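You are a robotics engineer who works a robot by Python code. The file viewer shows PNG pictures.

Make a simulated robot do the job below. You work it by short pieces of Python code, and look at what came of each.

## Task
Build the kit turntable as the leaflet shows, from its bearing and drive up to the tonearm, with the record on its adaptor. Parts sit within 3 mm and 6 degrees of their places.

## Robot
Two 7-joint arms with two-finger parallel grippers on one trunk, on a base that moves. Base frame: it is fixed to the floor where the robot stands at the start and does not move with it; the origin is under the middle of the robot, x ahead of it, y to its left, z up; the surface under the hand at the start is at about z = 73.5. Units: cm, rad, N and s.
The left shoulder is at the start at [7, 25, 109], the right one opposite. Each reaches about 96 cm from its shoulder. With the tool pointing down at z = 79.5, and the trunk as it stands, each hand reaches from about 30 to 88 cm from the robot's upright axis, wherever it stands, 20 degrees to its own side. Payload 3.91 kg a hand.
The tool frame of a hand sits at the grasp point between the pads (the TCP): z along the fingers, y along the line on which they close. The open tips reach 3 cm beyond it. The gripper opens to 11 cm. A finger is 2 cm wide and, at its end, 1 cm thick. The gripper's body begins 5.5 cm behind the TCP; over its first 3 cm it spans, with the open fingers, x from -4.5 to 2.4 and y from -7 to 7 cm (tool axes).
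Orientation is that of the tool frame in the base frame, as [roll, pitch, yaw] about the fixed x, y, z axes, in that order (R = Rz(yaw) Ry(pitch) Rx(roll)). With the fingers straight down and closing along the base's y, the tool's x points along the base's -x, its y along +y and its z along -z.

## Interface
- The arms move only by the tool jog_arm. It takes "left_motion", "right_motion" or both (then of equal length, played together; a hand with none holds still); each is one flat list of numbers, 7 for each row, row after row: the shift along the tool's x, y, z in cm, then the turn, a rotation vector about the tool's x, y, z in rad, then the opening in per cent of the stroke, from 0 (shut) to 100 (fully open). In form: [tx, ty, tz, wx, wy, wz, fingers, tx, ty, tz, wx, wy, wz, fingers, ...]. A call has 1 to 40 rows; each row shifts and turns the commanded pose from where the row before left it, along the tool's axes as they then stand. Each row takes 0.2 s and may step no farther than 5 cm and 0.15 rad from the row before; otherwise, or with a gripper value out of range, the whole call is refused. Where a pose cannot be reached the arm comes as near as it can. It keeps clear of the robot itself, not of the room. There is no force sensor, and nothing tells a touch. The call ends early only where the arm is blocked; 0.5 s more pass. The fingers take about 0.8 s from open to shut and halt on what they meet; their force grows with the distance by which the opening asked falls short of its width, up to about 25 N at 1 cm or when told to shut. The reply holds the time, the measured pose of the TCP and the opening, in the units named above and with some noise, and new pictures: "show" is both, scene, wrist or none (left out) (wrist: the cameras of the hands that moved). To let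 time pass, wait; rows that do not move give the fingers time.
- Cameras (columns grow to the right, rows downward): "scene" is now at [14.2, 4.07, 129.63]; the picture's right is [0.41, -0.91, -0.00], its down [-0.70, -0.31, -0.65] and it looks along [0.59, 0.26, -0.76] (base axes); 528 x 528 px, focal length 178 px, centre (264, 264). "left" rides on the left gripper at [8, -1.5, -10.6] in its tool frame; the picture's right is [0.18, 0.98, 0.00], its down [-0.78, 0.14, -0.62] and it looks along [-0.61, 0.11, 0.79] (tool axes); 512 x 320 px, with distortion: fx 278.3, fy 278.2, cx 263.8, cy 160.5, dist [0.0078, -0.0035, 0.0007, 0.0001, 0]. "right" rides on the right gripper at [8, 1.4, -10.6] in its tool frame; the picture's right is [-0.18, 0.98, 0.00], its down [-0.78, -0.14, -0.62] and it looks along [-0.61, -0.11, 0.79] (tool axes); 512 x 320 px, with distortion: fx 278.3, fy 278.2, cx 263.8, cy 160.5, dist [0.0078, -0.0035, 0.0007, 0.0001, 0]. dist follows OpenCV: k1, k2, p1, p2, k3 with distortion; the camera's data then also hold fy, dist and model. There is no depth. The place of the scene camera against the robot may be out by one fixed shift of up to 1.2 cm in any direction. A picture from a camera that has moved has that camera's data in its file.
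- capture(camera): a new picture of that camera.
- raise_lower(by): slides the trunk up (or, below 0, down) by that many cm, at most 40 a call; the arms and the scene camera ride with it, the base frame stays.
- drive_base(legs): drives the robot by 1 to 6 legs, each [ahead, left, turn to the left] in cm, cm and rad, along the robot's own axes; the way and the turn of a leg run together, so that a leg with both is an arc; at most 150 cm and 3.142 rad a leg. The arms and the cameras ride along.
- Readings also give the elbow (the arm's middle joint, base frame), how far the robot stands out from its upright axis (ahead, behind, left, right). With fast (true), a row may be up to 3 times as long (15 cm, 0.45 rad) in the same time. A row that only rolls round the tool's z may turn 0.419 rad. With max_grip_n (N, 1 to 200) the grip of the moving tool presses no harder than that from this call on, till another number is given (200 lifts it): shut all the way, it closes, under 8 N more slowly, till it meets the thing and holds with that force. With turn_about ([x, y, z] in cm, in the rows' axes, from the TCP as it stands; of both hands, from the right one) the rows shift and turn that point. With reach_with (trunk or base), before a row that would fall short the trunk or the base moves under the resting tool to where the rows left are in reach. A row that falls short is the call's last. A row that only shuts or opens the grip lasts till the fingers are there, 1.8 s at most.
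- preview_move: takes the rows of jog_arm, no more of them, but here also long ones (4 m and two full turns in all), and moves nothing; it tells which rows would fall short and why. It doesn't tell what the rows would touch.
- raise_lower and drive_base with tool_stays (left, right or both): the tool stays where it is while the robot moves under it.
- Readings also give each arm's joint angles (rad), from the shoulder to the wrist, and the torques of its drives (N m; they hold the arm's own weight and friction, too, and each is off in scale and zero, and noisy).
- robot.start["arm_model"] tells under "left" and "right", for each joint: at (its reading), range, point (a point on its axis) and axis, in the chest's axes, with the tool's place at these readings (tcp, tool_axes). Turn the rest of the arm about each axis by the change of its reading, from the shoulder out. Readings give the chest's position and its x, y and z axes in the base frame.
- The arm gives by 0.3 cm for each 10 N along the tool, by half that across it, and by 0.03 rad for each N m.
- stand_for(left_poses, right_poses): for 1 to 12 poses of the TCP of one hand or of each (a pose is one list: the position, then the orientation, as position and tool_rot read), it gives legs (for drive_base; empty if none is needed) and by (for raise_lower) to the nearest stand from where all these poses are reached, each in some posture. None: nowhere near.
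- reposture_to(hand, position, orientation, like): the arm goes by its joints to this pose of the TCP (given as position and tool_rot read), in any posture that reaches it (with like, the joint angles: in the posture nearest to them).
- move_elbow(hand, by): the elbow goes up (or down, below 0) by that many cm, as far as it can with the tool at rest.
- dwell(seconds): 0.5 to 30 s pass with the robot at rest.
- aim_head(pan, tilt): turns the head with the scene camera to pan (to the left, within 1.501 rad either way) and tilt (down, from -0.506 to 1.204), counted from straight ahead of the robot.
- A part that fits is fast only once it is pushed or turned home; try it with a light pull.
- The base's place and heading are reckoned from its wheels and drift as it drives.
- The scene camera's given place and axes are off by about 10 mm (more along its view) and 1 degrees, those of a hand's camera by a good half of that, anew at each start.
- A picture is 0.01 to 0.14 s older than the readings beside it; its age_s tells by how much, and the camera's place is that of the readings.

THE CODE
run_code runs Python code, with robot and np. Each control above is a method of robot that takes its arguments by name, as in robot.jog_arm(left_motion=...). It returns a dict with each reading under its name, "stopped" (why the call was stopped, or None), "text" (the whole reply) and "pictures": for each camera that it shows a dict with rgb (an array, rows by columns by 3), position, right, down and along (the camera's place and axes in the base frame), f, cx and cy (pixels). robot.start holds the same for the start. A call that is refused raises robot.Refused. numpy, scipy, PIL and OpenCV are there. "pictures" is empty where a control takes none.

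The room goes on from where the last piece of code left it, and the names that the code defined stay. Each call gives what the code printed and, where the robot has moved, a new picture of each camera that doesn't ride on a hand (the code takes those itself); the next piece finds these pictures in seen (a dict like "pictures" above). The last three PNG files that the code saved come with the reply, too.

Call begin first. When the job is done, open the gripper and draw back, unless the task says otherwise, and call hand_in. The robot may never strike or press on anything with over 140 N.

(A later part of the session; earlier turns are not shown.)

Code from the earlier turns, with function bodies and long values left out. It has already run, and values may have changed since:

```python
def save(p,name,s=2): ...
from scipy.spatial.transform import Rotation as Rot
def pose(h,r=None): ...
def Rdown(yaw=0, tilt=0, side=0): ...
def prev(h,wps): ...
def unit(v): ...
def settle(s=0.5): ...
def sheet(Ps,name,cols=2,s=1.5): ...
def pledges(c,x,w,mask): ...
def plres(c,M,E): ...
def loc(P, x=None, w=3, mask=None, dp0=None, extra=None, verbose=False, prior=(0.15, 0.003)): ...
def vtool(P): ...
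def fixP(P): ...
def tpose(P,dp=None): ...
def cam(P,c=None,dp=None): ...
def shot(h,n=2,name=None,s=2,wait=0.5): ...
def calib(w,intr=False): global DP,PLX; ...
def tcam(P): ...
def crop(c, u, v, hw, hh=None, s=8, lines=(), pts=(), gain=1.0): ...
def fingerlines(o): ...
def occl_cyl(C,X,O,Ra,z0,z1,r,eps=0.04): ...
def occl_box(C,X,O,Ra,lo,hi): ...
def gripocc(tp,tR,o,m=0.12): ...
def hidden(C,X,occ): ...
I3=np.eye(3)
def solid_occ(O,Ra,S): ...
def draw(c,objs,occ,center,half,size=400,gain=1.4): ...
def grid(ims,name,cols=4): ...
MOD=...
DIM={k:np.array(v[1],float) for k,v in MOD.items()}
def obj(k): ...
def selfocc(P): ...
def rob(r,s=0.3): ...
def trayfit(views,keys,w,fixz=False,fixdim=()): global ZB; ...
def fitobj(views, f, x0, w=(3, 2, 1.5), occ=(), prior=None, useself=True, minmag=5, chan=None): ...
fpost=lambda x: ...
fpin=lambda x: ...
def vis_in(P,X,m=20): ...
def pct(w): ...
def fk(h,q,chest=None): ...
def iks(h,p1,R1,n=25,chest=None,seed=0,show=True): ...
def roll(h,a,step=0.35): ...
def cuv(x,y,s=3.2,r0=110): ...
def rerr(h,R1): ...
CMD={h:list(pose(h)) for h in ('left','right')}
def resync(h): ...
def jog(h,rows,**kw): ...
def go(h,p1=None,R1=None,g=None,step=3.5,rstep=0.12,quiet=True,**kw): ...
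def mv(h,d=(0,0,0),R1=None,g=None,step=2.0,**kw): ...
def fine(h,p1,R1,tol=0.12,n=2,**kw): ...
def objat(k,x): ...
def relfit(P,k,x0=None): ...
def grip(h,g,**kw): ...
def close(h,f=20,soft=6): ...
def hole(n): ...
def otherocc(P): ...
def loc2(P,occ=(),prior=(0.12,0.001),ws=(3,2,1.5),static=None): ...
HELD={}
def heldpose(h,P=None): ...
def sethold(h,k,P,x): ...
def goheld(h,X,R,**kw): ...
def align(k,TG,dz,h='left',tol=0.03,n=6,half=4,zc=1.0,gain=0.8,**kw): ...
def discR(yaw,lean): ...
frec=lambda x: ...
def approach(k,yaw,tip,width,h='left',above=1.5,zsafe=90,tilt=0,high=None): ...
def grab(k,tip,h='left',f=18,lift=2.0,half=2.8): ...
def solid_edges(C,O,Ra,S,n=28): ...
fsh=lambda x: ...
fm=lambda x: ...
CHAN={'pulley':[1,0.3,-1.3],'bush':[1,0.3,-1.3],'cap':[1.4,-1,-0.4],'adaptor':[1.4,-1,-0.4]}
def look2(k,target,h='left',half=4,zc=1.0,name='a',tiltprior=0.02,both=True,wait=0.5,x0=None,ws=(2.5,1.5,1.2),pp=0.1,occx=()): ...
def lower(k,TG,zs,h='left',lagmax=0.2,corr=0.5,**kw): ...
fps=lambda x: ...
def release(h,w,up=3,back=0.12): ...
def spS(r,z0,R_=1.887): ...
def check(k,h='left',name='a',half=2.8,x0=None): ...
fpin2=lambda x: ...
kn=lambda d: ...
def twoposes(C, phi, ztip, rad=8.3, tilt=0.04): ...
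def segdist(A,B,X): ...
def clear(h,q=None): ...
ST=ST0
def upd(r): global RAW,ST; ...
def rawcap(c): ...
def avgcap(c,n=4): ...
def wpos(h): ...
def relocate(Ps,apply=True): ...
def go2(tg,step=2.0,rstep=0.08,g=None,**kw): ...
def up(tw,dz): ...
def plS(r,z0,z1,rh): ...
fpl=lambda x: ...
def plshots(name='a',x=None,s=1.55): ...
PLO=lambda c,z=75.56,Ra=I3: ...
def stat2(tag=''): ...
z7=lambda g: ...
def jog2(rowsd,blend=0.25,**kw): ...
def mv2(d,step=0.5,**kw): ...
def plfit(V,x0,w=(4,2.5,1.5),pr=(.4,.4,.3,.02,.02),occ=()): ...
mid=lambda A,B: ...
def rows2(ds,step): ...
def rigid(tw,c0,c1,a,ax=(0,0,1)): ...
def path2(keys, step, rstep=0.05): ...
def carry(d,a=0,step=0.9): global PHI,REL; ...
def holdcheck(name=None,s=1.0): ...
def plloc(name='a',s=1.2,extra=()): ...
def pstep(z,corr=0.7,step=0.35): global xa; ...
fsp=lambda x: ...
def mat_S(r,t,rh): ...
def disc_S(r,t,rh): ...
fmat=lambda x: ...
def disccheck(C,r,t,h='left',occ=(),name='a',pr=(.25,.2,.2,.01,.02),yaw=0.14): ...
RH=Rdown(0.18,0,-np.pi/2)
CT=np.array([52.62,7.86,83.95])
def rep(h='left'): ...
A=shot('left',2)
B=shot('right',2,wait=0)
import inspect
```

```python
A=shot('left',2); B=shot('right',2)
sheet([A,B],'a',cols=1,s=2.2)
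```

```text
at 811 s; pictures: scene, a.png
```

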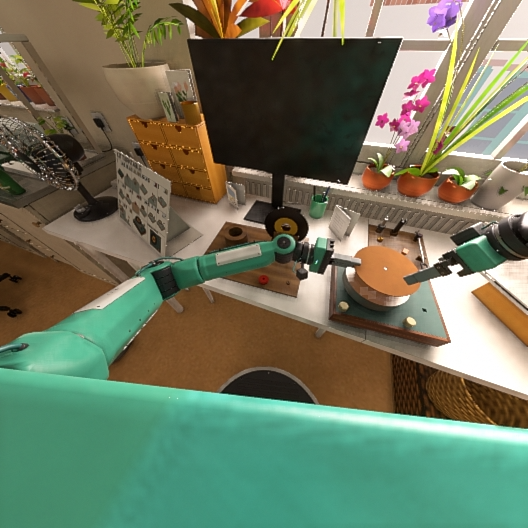

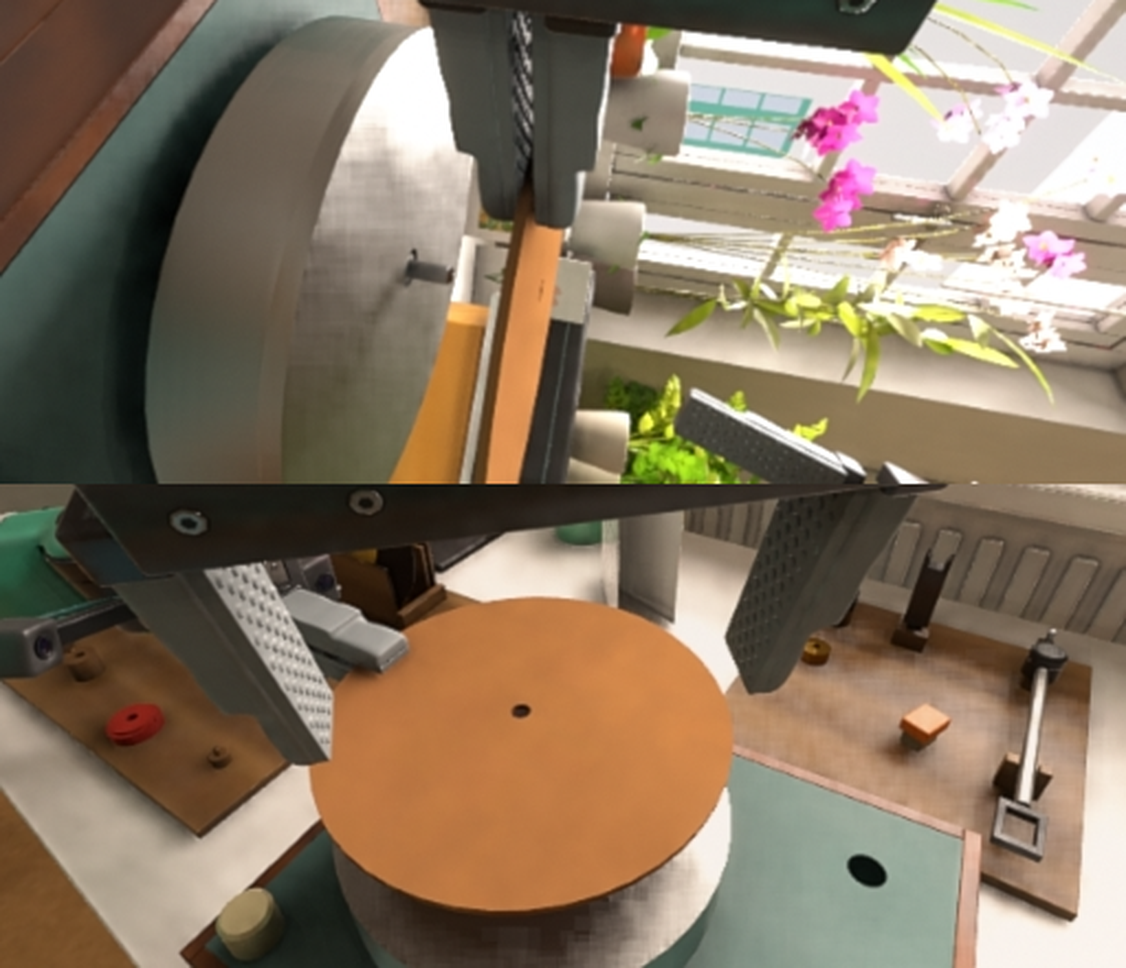

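```python
MOD['mat']=(lambda d:[('occ',0,d[1],d[0]),('ring',d[1],d[0],120),('near',0,d[0],30),('ring',d[1],d[2],20)],)
DIM['mat']=np.array([8.68,0.3,0.42])
PLAT=[('c',np.array([52.67,7.88,80.5]),I3,-0.1,3.44,9.1)]
PLATW=[('c',np.array([52.67,7.88,80.5]),I3,-0.1,3.5,9.25)]
xi=heldpose('left',A)-[0,0,0.15]; print(xi)
occ=PLATW+[('c',xi,I3,-0.6,0.9,9.1)]
for Q in (A,B): loc2(Q,occ); print(Q['res'],Q['n'],(Q['dp']*[10,10,10,1e3,1e3,1e3]).round(1),Q['sd'])
tp,tR=tpose(A)
socc=gripocc(tp,tR,A['open']+0.06,0.12)
f=lambda x:(x[:3],Rot.from_rotvec([x[3],x[4],0]).as_matrix(),MOD['mat'][0]([x[5],0.3,x[6]]))
x=fitobj([A,B],f,np.r_[xi,0,0,8.68,0.42],w=(8,5,3,2,1.5),occ=socc,prior=[.5,.5,.5,.05,.05,.05,.05])
print(x,fitobj.info)
ims=[draw(cam(Q),[f(x)],socc+selfocc(Q),x[:3],10,700) for Q in (A,B)]+[draw(cam(Q),[f(x),(np.array([52.62,7.86,83.95]),I3,[('cyl',0,1.8,0.355)])],socc+selfocc(Q),x[:3]-[0,0,2],4,700) for Q in (A,B)]
grid(ims,'a',2)
```

```text
[52.558  7.801 88.757]
numpy/_core/fromnumeric.py:3860: RuntimeWarning: Mean of empty slice.
  return _methods._mean(a, axis=axis, dtype=dtype,
numpy/_core/_methods.py:144: RuntimeWarning: invalid value encountered in scalar divide
  ret = ret.dtype.type(ret / rcount)
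nan 0 [0. 0. 0. 0. 0. 0.] [0.12 0.12 0.12]
0.0974450371913989 123 [ 0.1  0.5  0.2  0.7  0.5 -1.3] [0.022 0.023 0.014]
[52.569  7.836 88.766  0.003 -0.003  8.567  0.387] {'med': 0.16078315791764383, 'n': [72, 131], 'sd': array([0.008, 0.009, 0.006, 0.001, 0.001, 0.009, 0.01 ])}
at 811 s; pictures: a.png
```

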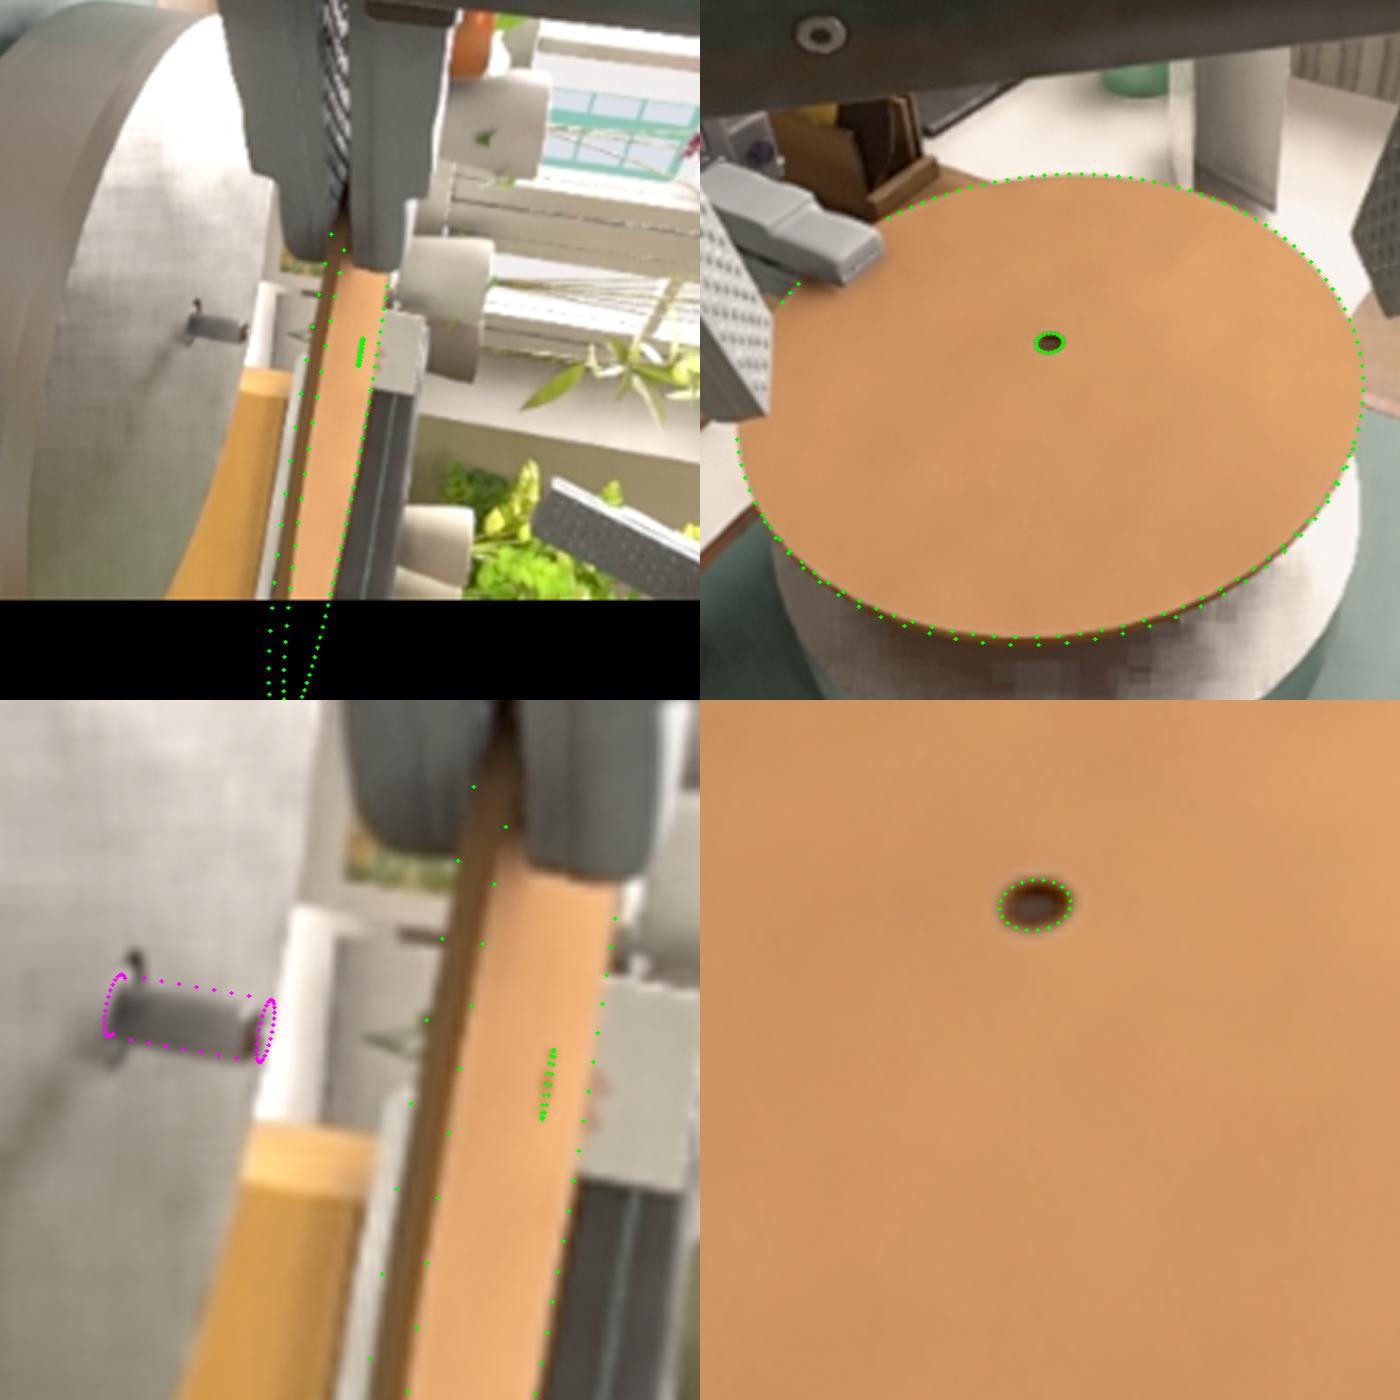

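```python
DIM['mat']=np.array([x[5],0.3,0.39]); sethold('left','mat',A,x[:5])
PIN=np.array([52.62,7.86,83.95])
def lookdisc(k,TG,name='a',tl=0.01,half=3.0):
    A=shot('left',2); B=shot('right',2,wait=0); xi=heldpose('left',A); tp,tR=tpose(A)
    t0=(tR@HELD['left'][2])[:,2]; t0=np.array([-t0[1],t0[0]])
    O,Ra,S=objat(k,np.r_[xi,t0])
    loc2(B,PLATW+[('c',xi,Ra,-0.3,0.6,DIM[k][0]+0.3)])
    socc=gripocc(tp,tR,A['open']+0.06,0.12)+PLAT+lookdisc.occ
    # left camera: own pose error is free, tie it to the pin
    x=fitobj([A,B],lambda x:objat(k,x),np.r_[xi,t0],w=(3,2,1.5),occ=socc,prior=[.2,.2,.2,tl,tl]); inf=fitobj.info
    print('loc',round(B['res'],2),B['n'],(B['dp'][:3]*10).round(1),'fit',round(inf['med'],2),inf['n'])
    print('  via tool d mm',((xi-TG)*10).round(2),'| fit d mm',((x[:3]-TG)*10).round(2),'tilt',(x[3:]*1e3).round(0),'open',A['open'],'lag',((tp-CMD['left'][0])*10).round(1),ST['left_joint torques'][:4])
    ims=[draw(cam(Q),[objat(k,x)]+lookdisc.objs,socc+selfocc(Q),x[:3]-[0,0,0.5],half,700) for Q in (A,B)]
    ims+=[draw(cam(Q),[],socc+selfocc(Q),x[:3]-[0,0,0.5],10,700) for Q in (A,B)]
    grid(ims,name,2); lookdisc.V=(A,B)
    return x
lookdisc.occ=[]; lookdisc.objs=[(PIN,I3,[('cyl',0,1.75,0.355)])]
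RH2=Rdown(0.18,0,-np.pi/2+0.055); print(RH2[:,2])
print(prev('left',[(PIN+[0,0,0.7]-RH2@HELD['left'][1],RH2)]))
goheld('left',PIN+[0,0,3.2],RH2,step=0.8); mv('left',[0,0,-1.0],step=0.4)
x=lookdisc('mat',PIN); rep('left')
```

```text
held [-0.118  0.141  9.917]
[ 0.179 -0.982 -0.055]
every row is in reach
{'stopped': None, 'text': 'every row is in reach', 'every row is in reach': '', 'pictures': {}}
loc 0.08 131 [-0.1  0.5  0.2] fit 0.14 [62, 140]
  via tool d mm [ 0.67 -0.73 22.82] | fit d mm [-0.89 -0.98 22.81] tilt [53.  6.] open 0.29 lag [ 1.3 -0.2  0.3] [23.39, -2.45, 9.48, 6.0]
[50.9 17.5 86.9] elbow [23. 64. 86.] [0.946, 0.248, -1.335, 1.613, 2.299, -0.501, 0.243] leaflet [23.8 23.8] open 0.29
at 813 s; pictures: scene, a.png
```

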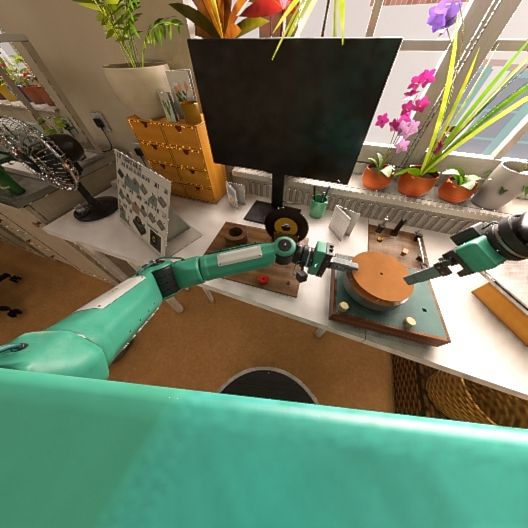

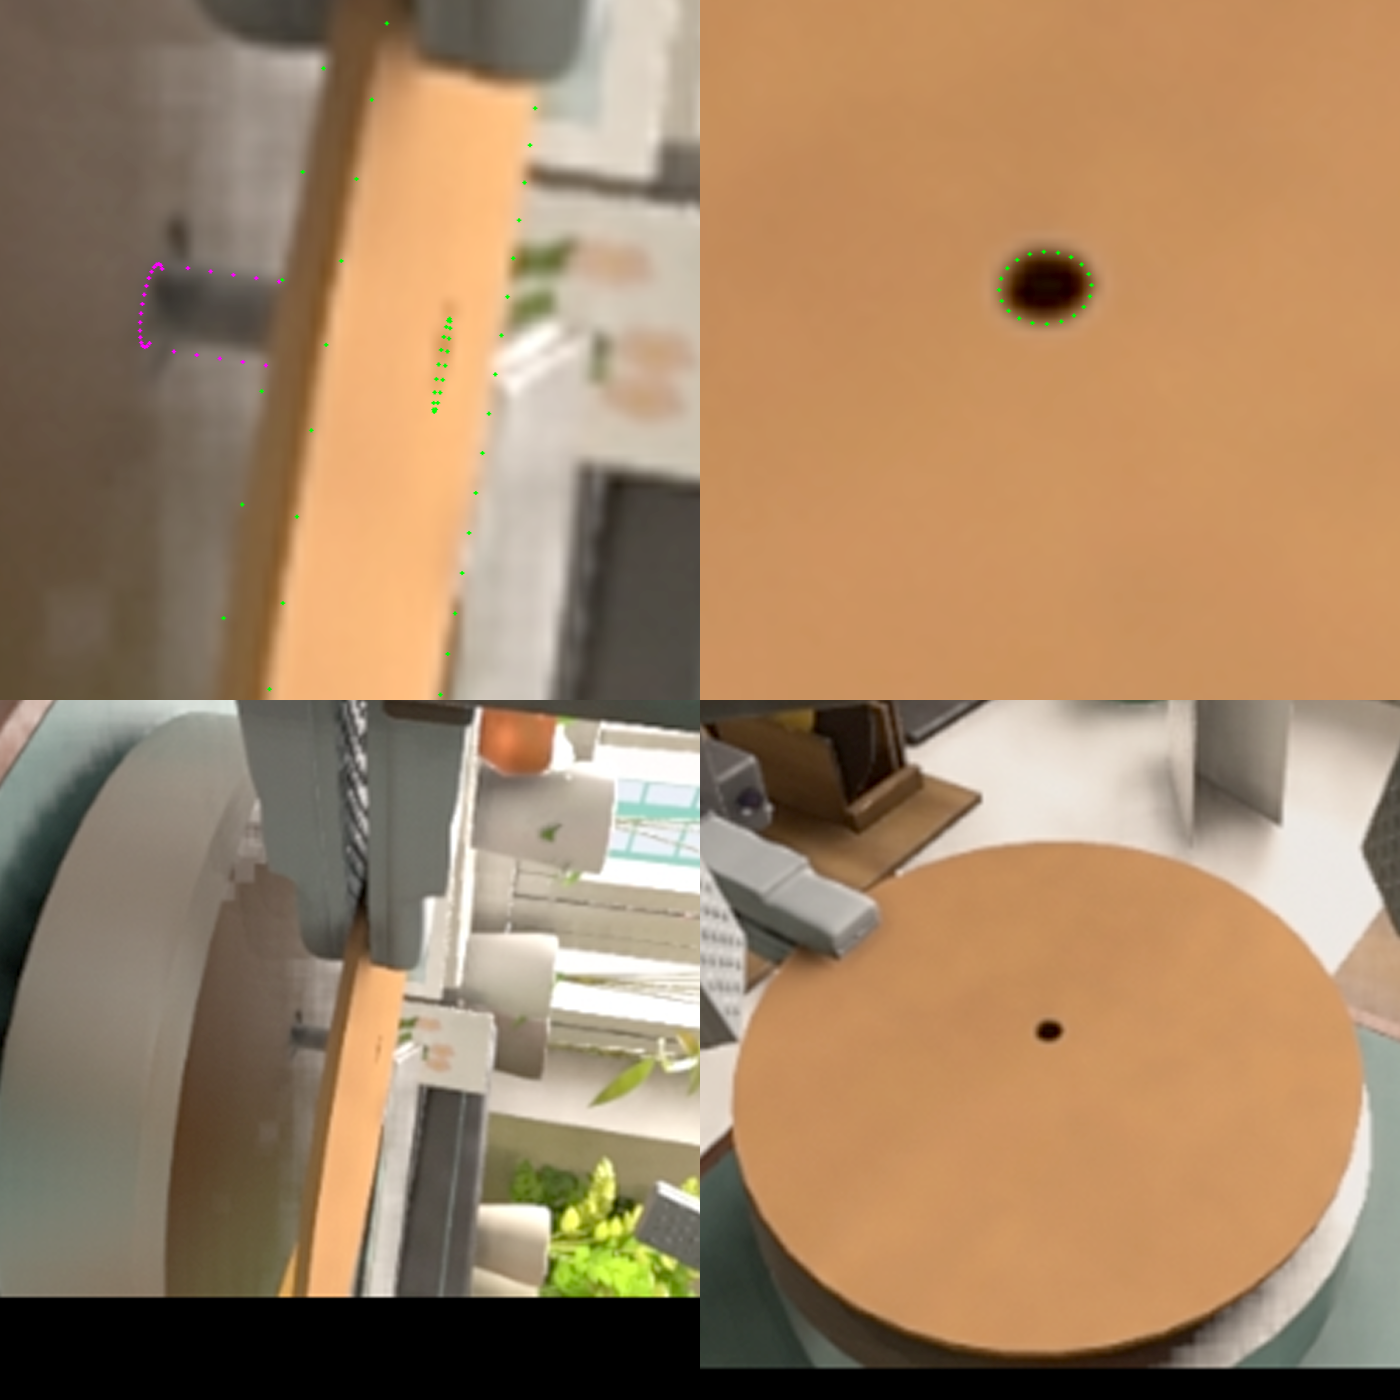

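```python
for i in range(4):
    e=PIN-x[:3]
    if np.hypot(*e[:2])<0.035: break
    mv('left',np.r_[e[:2]*0.8,(e[2]+2.05)*0.5]); x=lookdisc('mat',PIN)
```

```text
loc 0.08 129 [-0.1  0.4  0.2] fit 0.17 [62, 143]
  via tool d mm [ 0.87  0.17 21.22] | fit d mm [ 0.05 -0.35 21.22] tilt [53.  4.] open 0.29 lag [ 0.7 -0.1 -0.2] [23.72, -2.59, 9.57, 5.61]
loc 0.1 131 [0.  0.5 0.2] fit 0.15 [61, 143]
  via tool d mm [ 0.87  0.17 21.27] | fit d mm [ 0.08 -0.34 21.26] tilt [53.  4.] open 0.29 lag [ 0.8 -0.3  0.2] [23.54, -2.41, 9.3, 4.8]
loc 0.09 130 [0.1 0.5 0.2] fit 0.14 [62, 142]
  via tool d mm [ 0.02  0.68 21.42] | fit d mm [-0.59  0.41 21.37] tilt [52.  6.] open 0.29 lag [-0.  -0.1  0.7] [23.39, -4.03, 9.44, 5.26]
loc 0.08 128 [-0.   0.5  0.3] fit 0.13 [58, 141]
  via tool d mm [ 1.12 -0.63 21.12] | fit d mm [-0.34 -0.59 21.15] tilt [53.  6.] open 0.29 lag [ 0.6 -1.1  0.9] [23.28, -2.45, 9.26, 5.55]
at 817 s; pictures: scene, a.png
```

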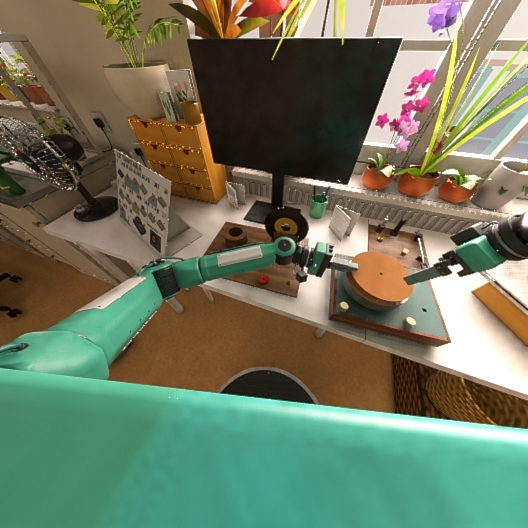

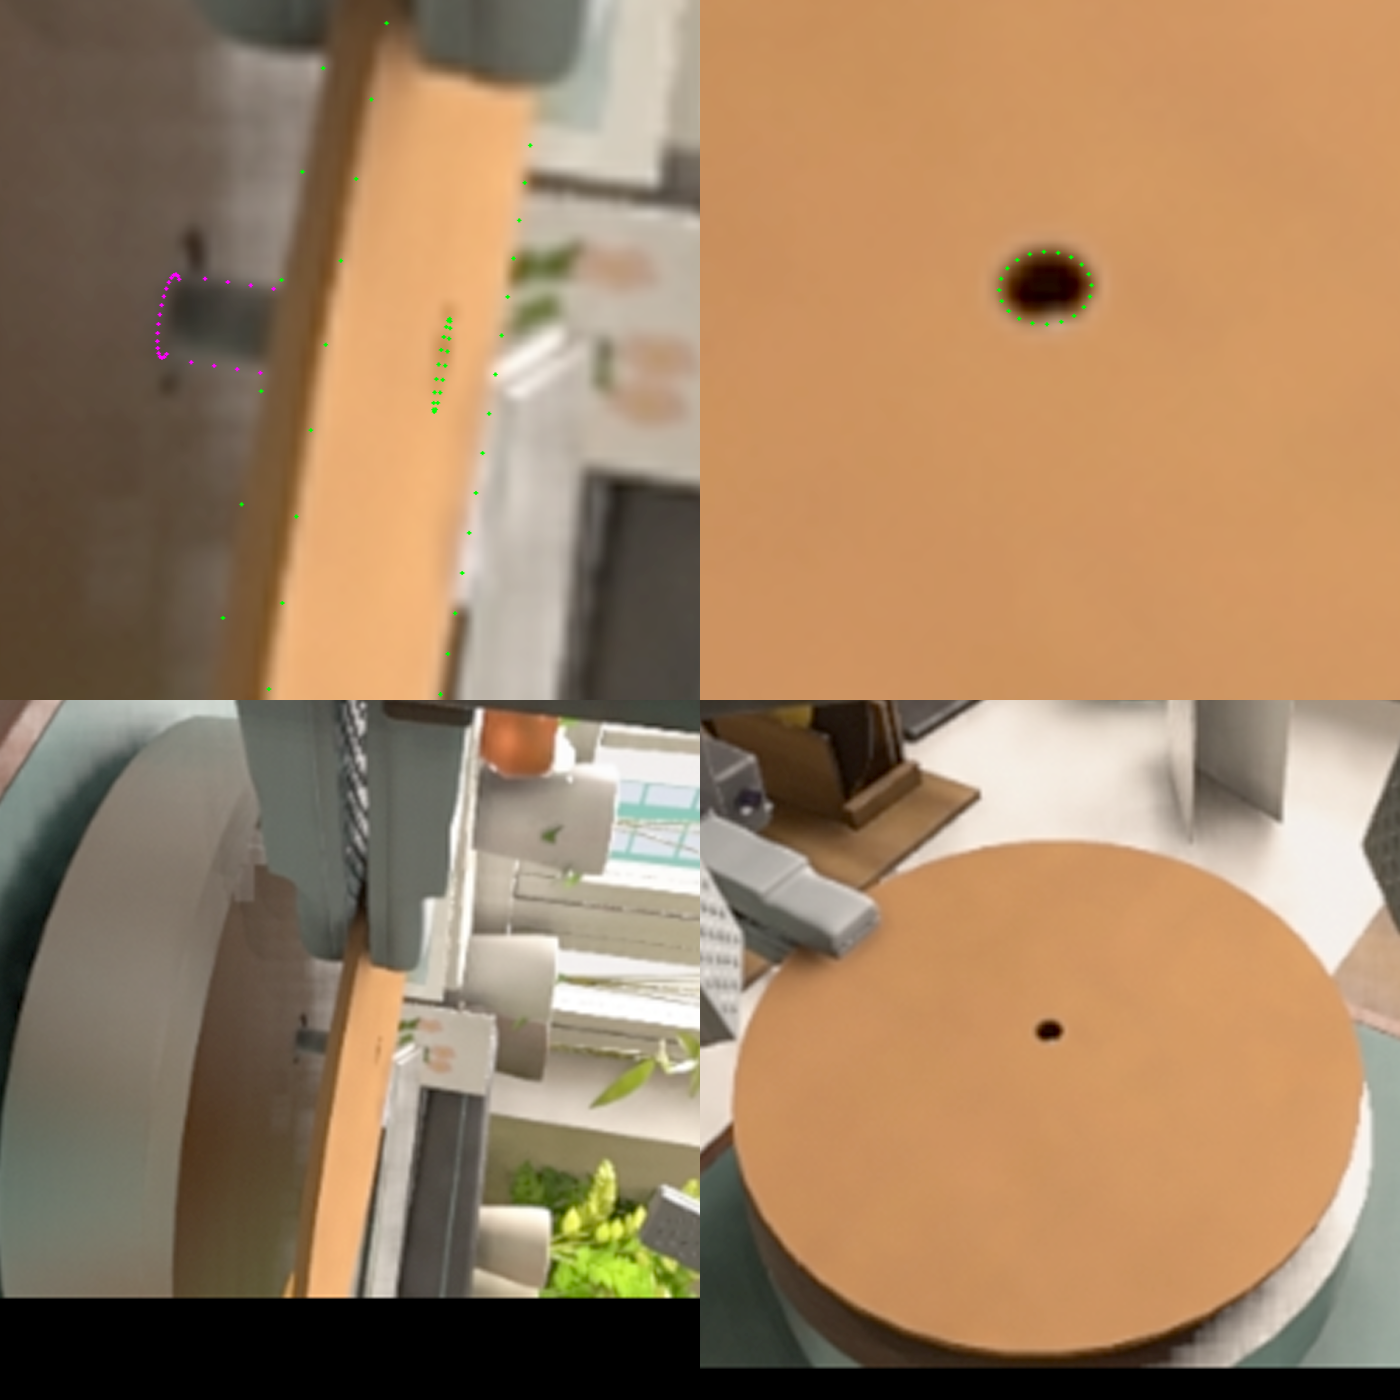

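```python
def lowerdisc(k,TG,zs,x):
    for z in zs:
        e=TG-x[:3]; mv('left',[e[0]*0.4,e[1]*0.4,e[2]+z],step=0.15)
        x=lookdisc(k,TG)
        if x[2]-TG[2]-z>0.15: print('resistance'); break
    return x
x=lowerdisc('mat',PIN,[1.85,1.55,1.25],x)
```

```text
loc 0.1 133 [0.  0.5 0.2] fit 0.13 [60, 140]
  via tool d mm [ 1.12 -0.38 18.02] | fit d mm [ 0.27 -0.18 18.08] tilt [52.  5.] open 0.29 lag [ 0.5 -1.1  0.4] [23.55, -2.77, 9.39, 5.55]
loc 0.1 132 [-0.   0.4  0.2] fit 0.12 [57, 130]
  via tool d mm [ 1.62  0.32 15.57] | fit d mm [-0.08 -0.35 15.75] tilt [49.  6.] open 0.29 lag [ 1.1 -0.4  0.6] [23.78, -2.39, 9.35, 5.85]
loc 0.11 129 [0.1 0.4 0.1] fit 0.13 [58, 138]
  via tool d mm [ 1.33  1.37 11.27] | fit d mm [ 0.41  1.19 11.38] tilt [52.  4.] open 0.29 lag [ 0.8  0.5 -0.5] [22.88, -2.92, 9.48, 5.44]
at 820 s; pictures: scene, a.png
```

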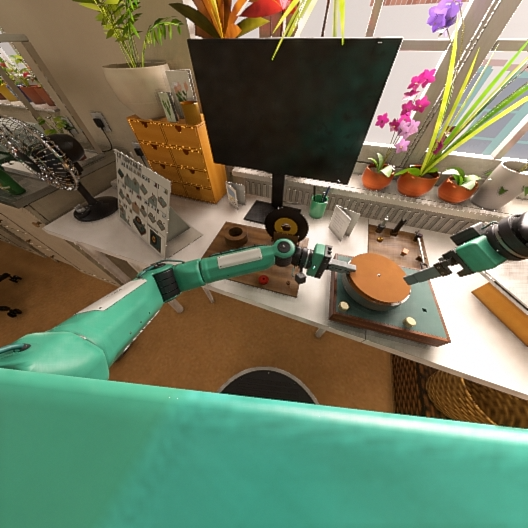

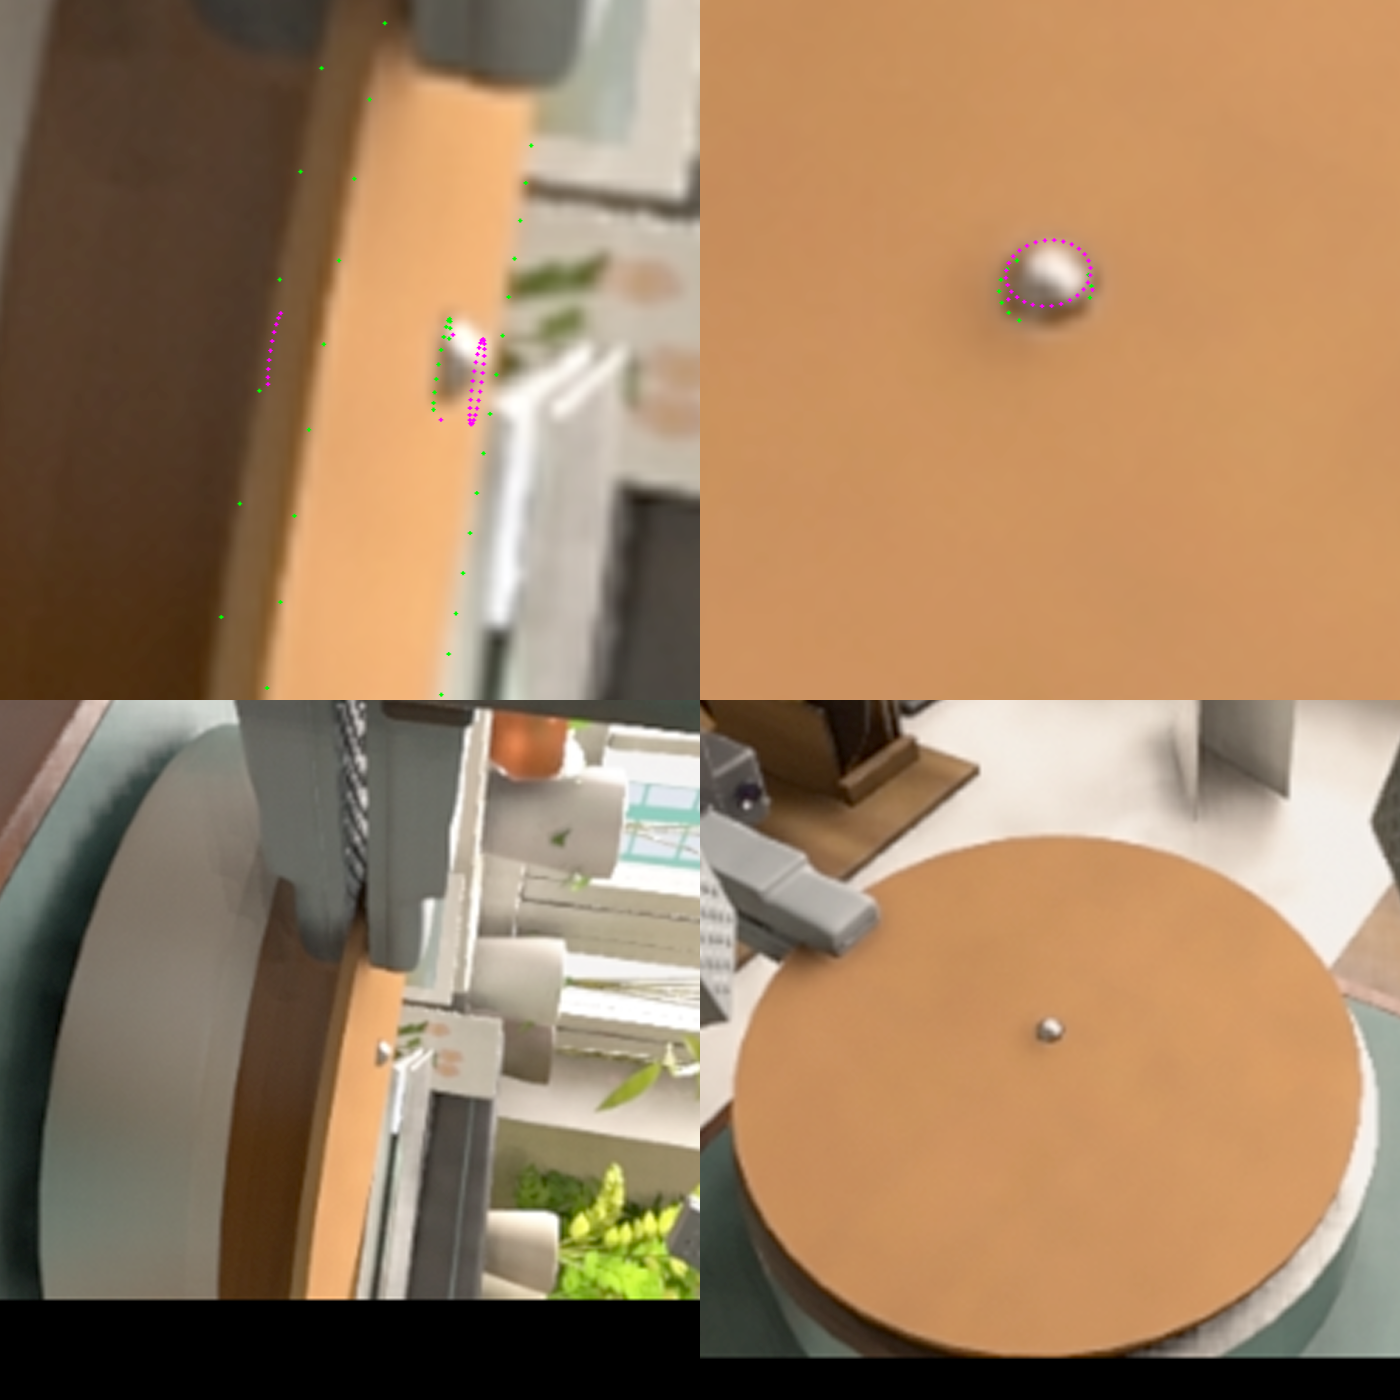

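```python
AX=np.array([52.53,7.99,83.95])
x=lowerdisc('mat',AX,[0.95,0.8],x)
```

```text
loc 0.09 129 [-0.   0.5  0.2] fit 0.18 [58, 134]
  via tool d mm [ 2.08  0.02 11.77] | fit d mm [ 0.67 -0.78 11.39] tilt [51. 12.] open 0.29 lag [1.1 0.4 1.9] [22.75, -2.89, 8.42, 5.88]
resistance
at 821 s; pictures: scene, a.png
```

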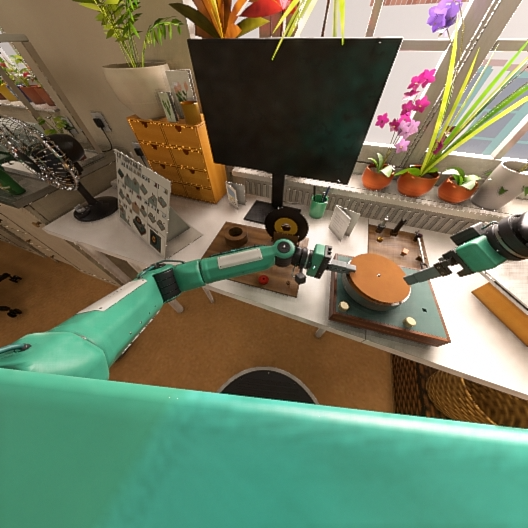

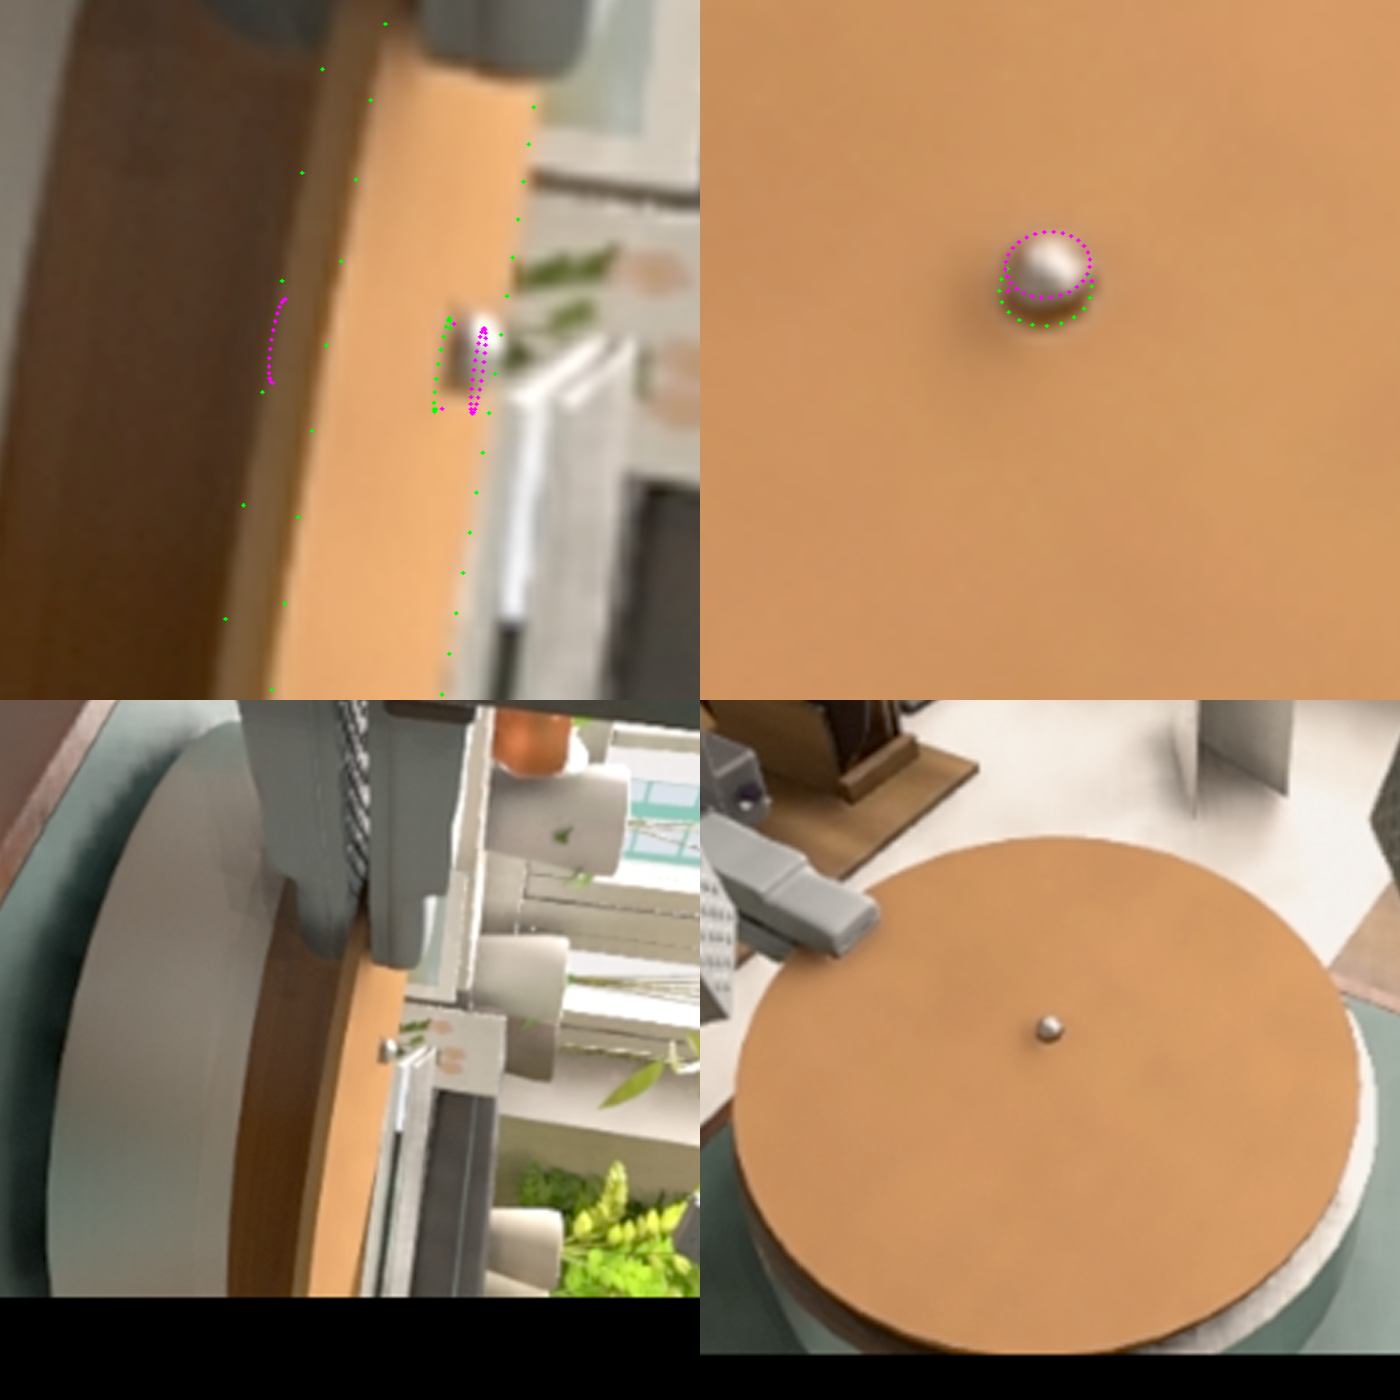

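```python
print(pose('left')[0],CMD['left'][0])
mv('left',[0,0,0.2],g=pct(0.85),max_grip_n=10); settle(0.8)
A1=shot('left',1); B1=shot('right',1,wait=0); print(A1['open'])
bk=-unit(RH2[:,2]*[1,1,0])
mv('left',bk*0.9,step=0.3); mv('left',bk*0.3+[0,0,-0.12],step=0.3)
A2=shot('left',1); B2=shot('right',1,wait=0)
sheet([A1,B1,A2,B2],'a',cols=2,s=1.6)
```

```text
[50.94  17.656 85.81 ] [50.794 17.682 85.585]
0.76
at 826 s; pictures: scene, a.png
```

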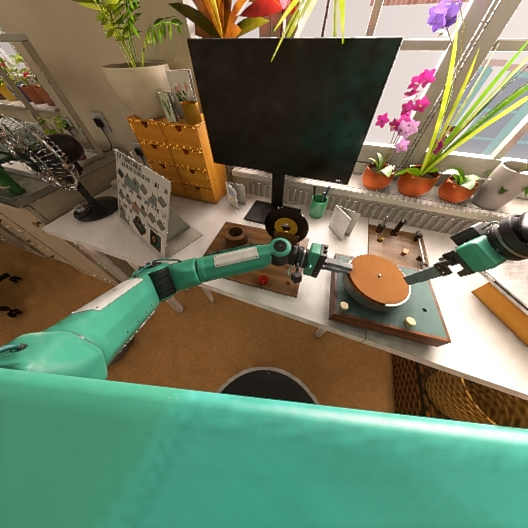

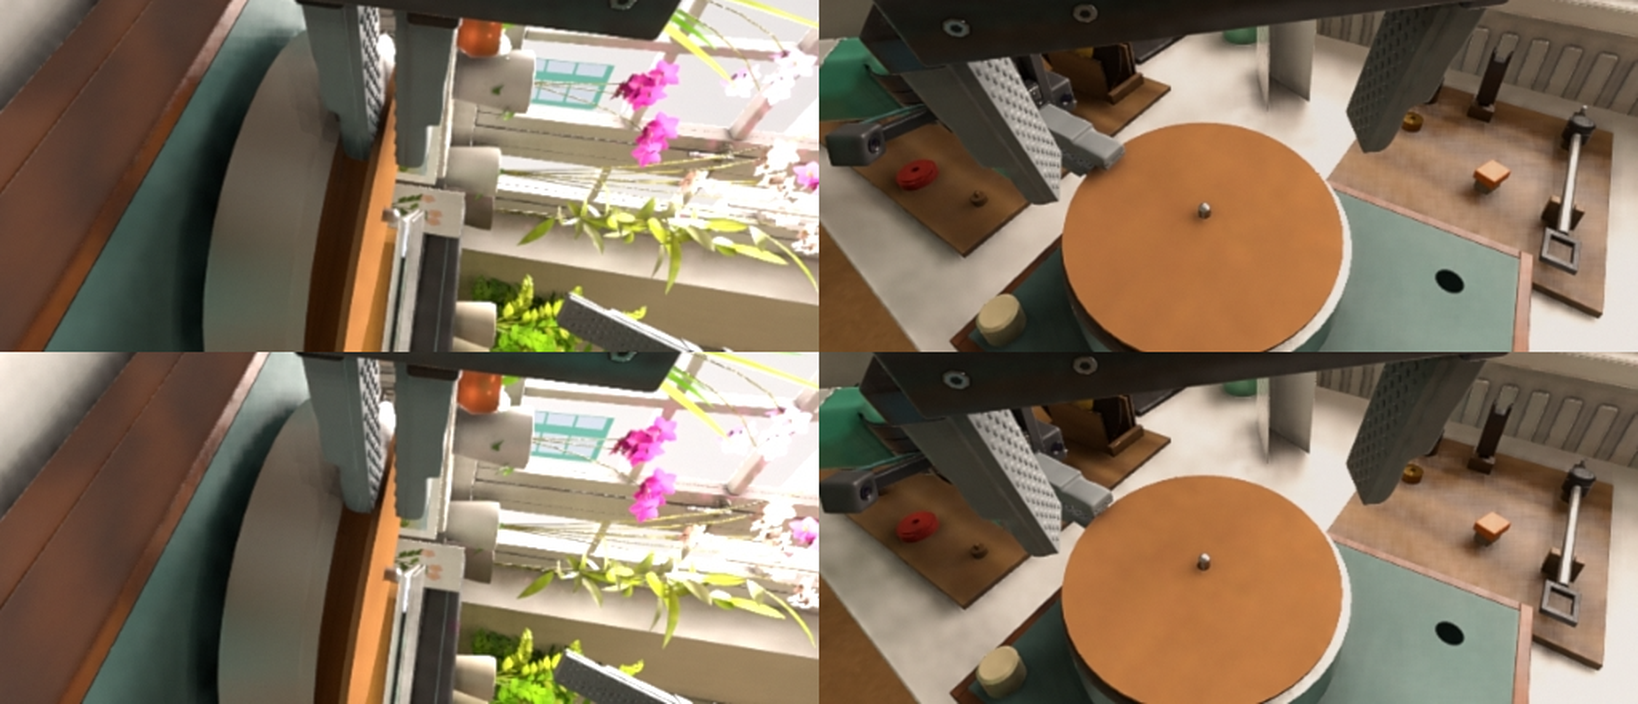

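```python
mv('left',bk*0.9,step=0.2); mv('left',bk*2.0+[0,0,0.5],step=0.7)
A=shot('left',2); B=shot('right',2,wait=0)
loc2(B,PLATW+[('c',AX,I3,-0.3,0.6,9)]); print(B['res'],B['n'],B['dp'][:3]*10)
x=fitobj([B],lambda x:objat('mat',x),np.r_[AX,0,0],w=(4,3,2,1.5),occ=[],prior=[.3,.3,.03,.02,.02]); print(x,fitobj.info)
ims=[draw(cam(Q),[objat('mat',x)],selfocc(Q),x[:3],10,700) for Q in (A,B)]+[draw(cam(Q),[objat('mat',x),(np.r_[x[:2],83.95],I3,[('cyl',0,1.75,0.355)])],selfocc(Q),x[:3],2.5,700) for Q in (A,B)]
grid(ims,'a',2)
```

```text
0.08741962399147096 133 [-0.05   0.445  0.258]
[52.592  7.878 84.017  0.022  0.012] {'med': 0.1372859391229937, 'n': [134], 'sd': array([0.009, 0.009, 0.018, 0.002, 0.002])}
at 829 s; pictures: scene, a.png
```

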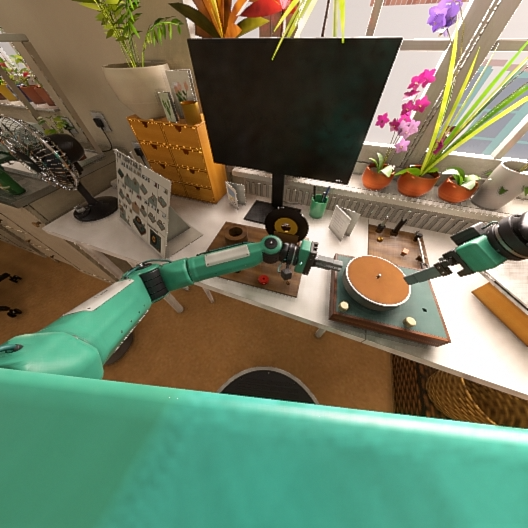

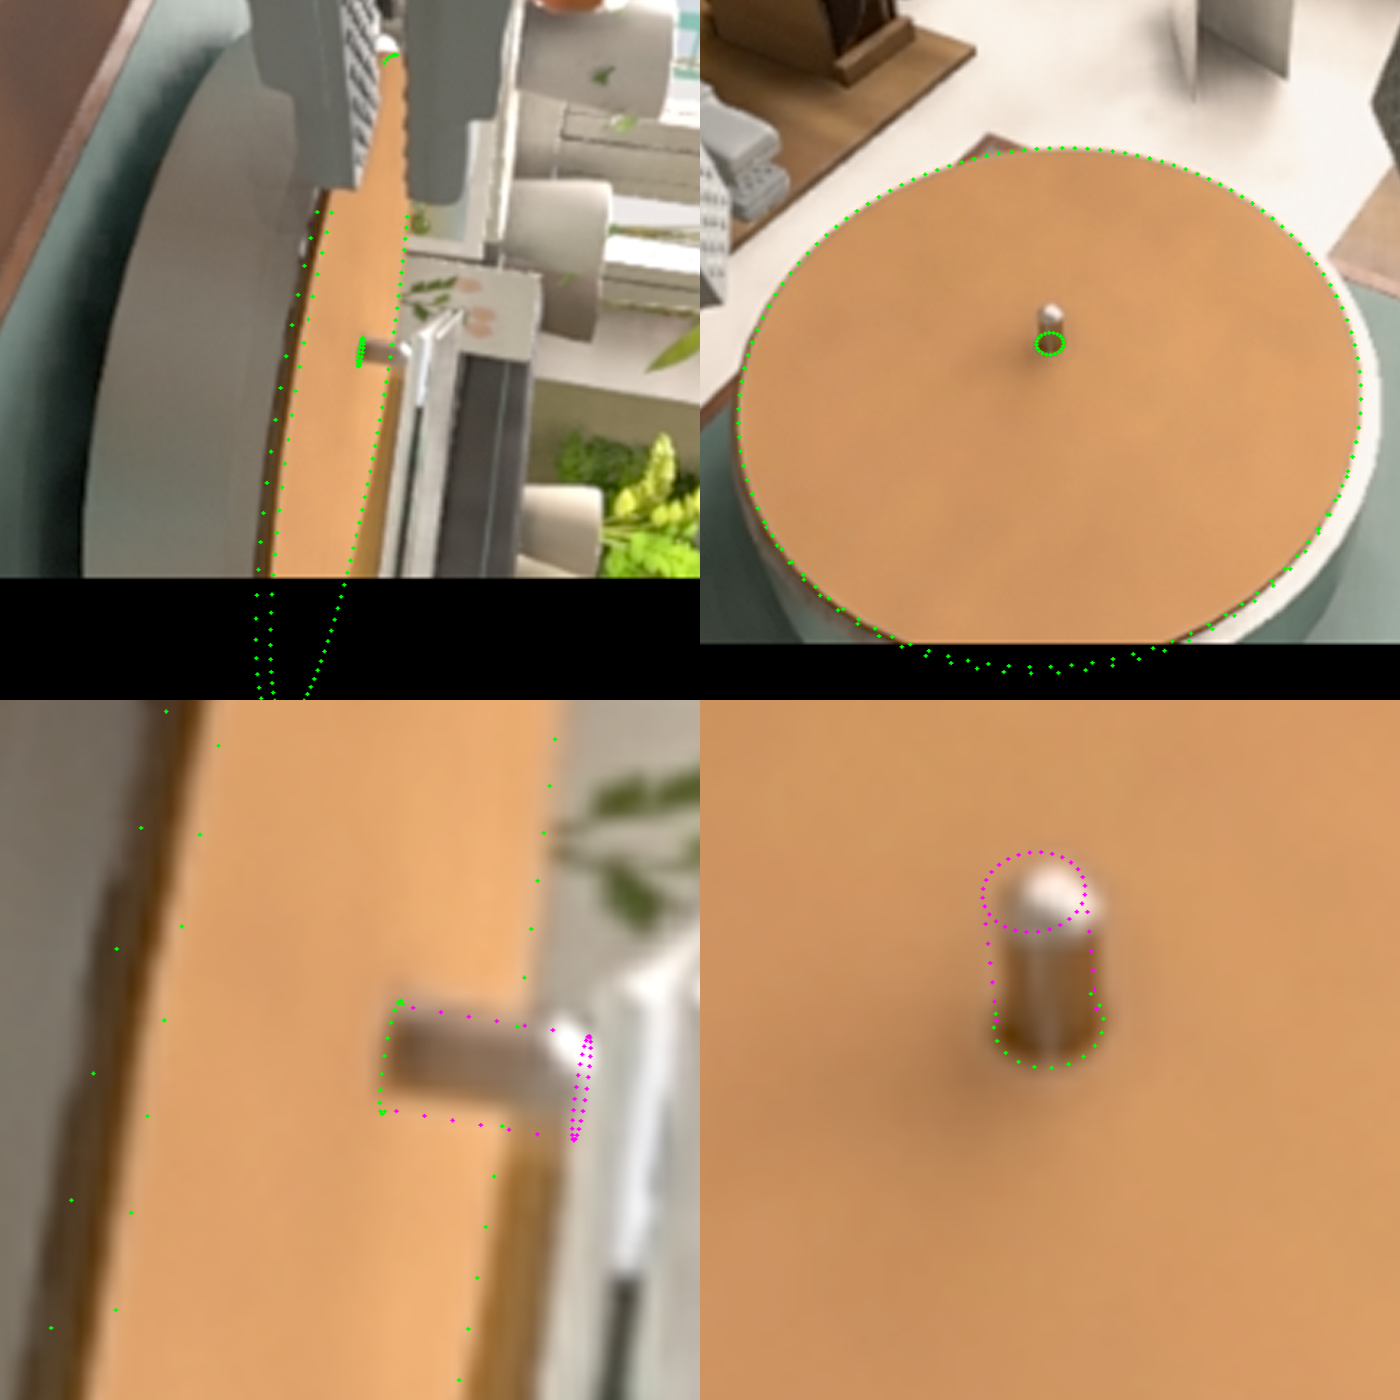

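```python
MATX=x.copy()
RA=Rdown(0.3,0)
print(prev('left',[([49,30,91],RH),([47,36,95],RH),([44,40,92],RA),([42.88,41.12,77.4],RA)])['text'])
go('left',[49,30,91],RH); go('left',[47,36,95],RH,max_grip_n=25); rep('left')
go('left',[44,40,92],RA,g=pct(5.5)); rep('left')
A=shot('left',2,'a')
```

```text
every row is in reach
every row is in reach
[47.2 36.1 95.2] elbow [14. 77. 90.] [0.937, 0.637, -1.107, 1.829, 2.478, -0.73, 0.246] leaflet [20.2 27.3] open 0.75
[43.9 39.9 92. ] elbow [ 25.  71. 120.] [1.894, 0.382, -1.88, 1.902, 1.803, -1.309, 1.384] leaflet [30.4 33.2] open 5.55
at 835 s; pictures: scene, a.png
```

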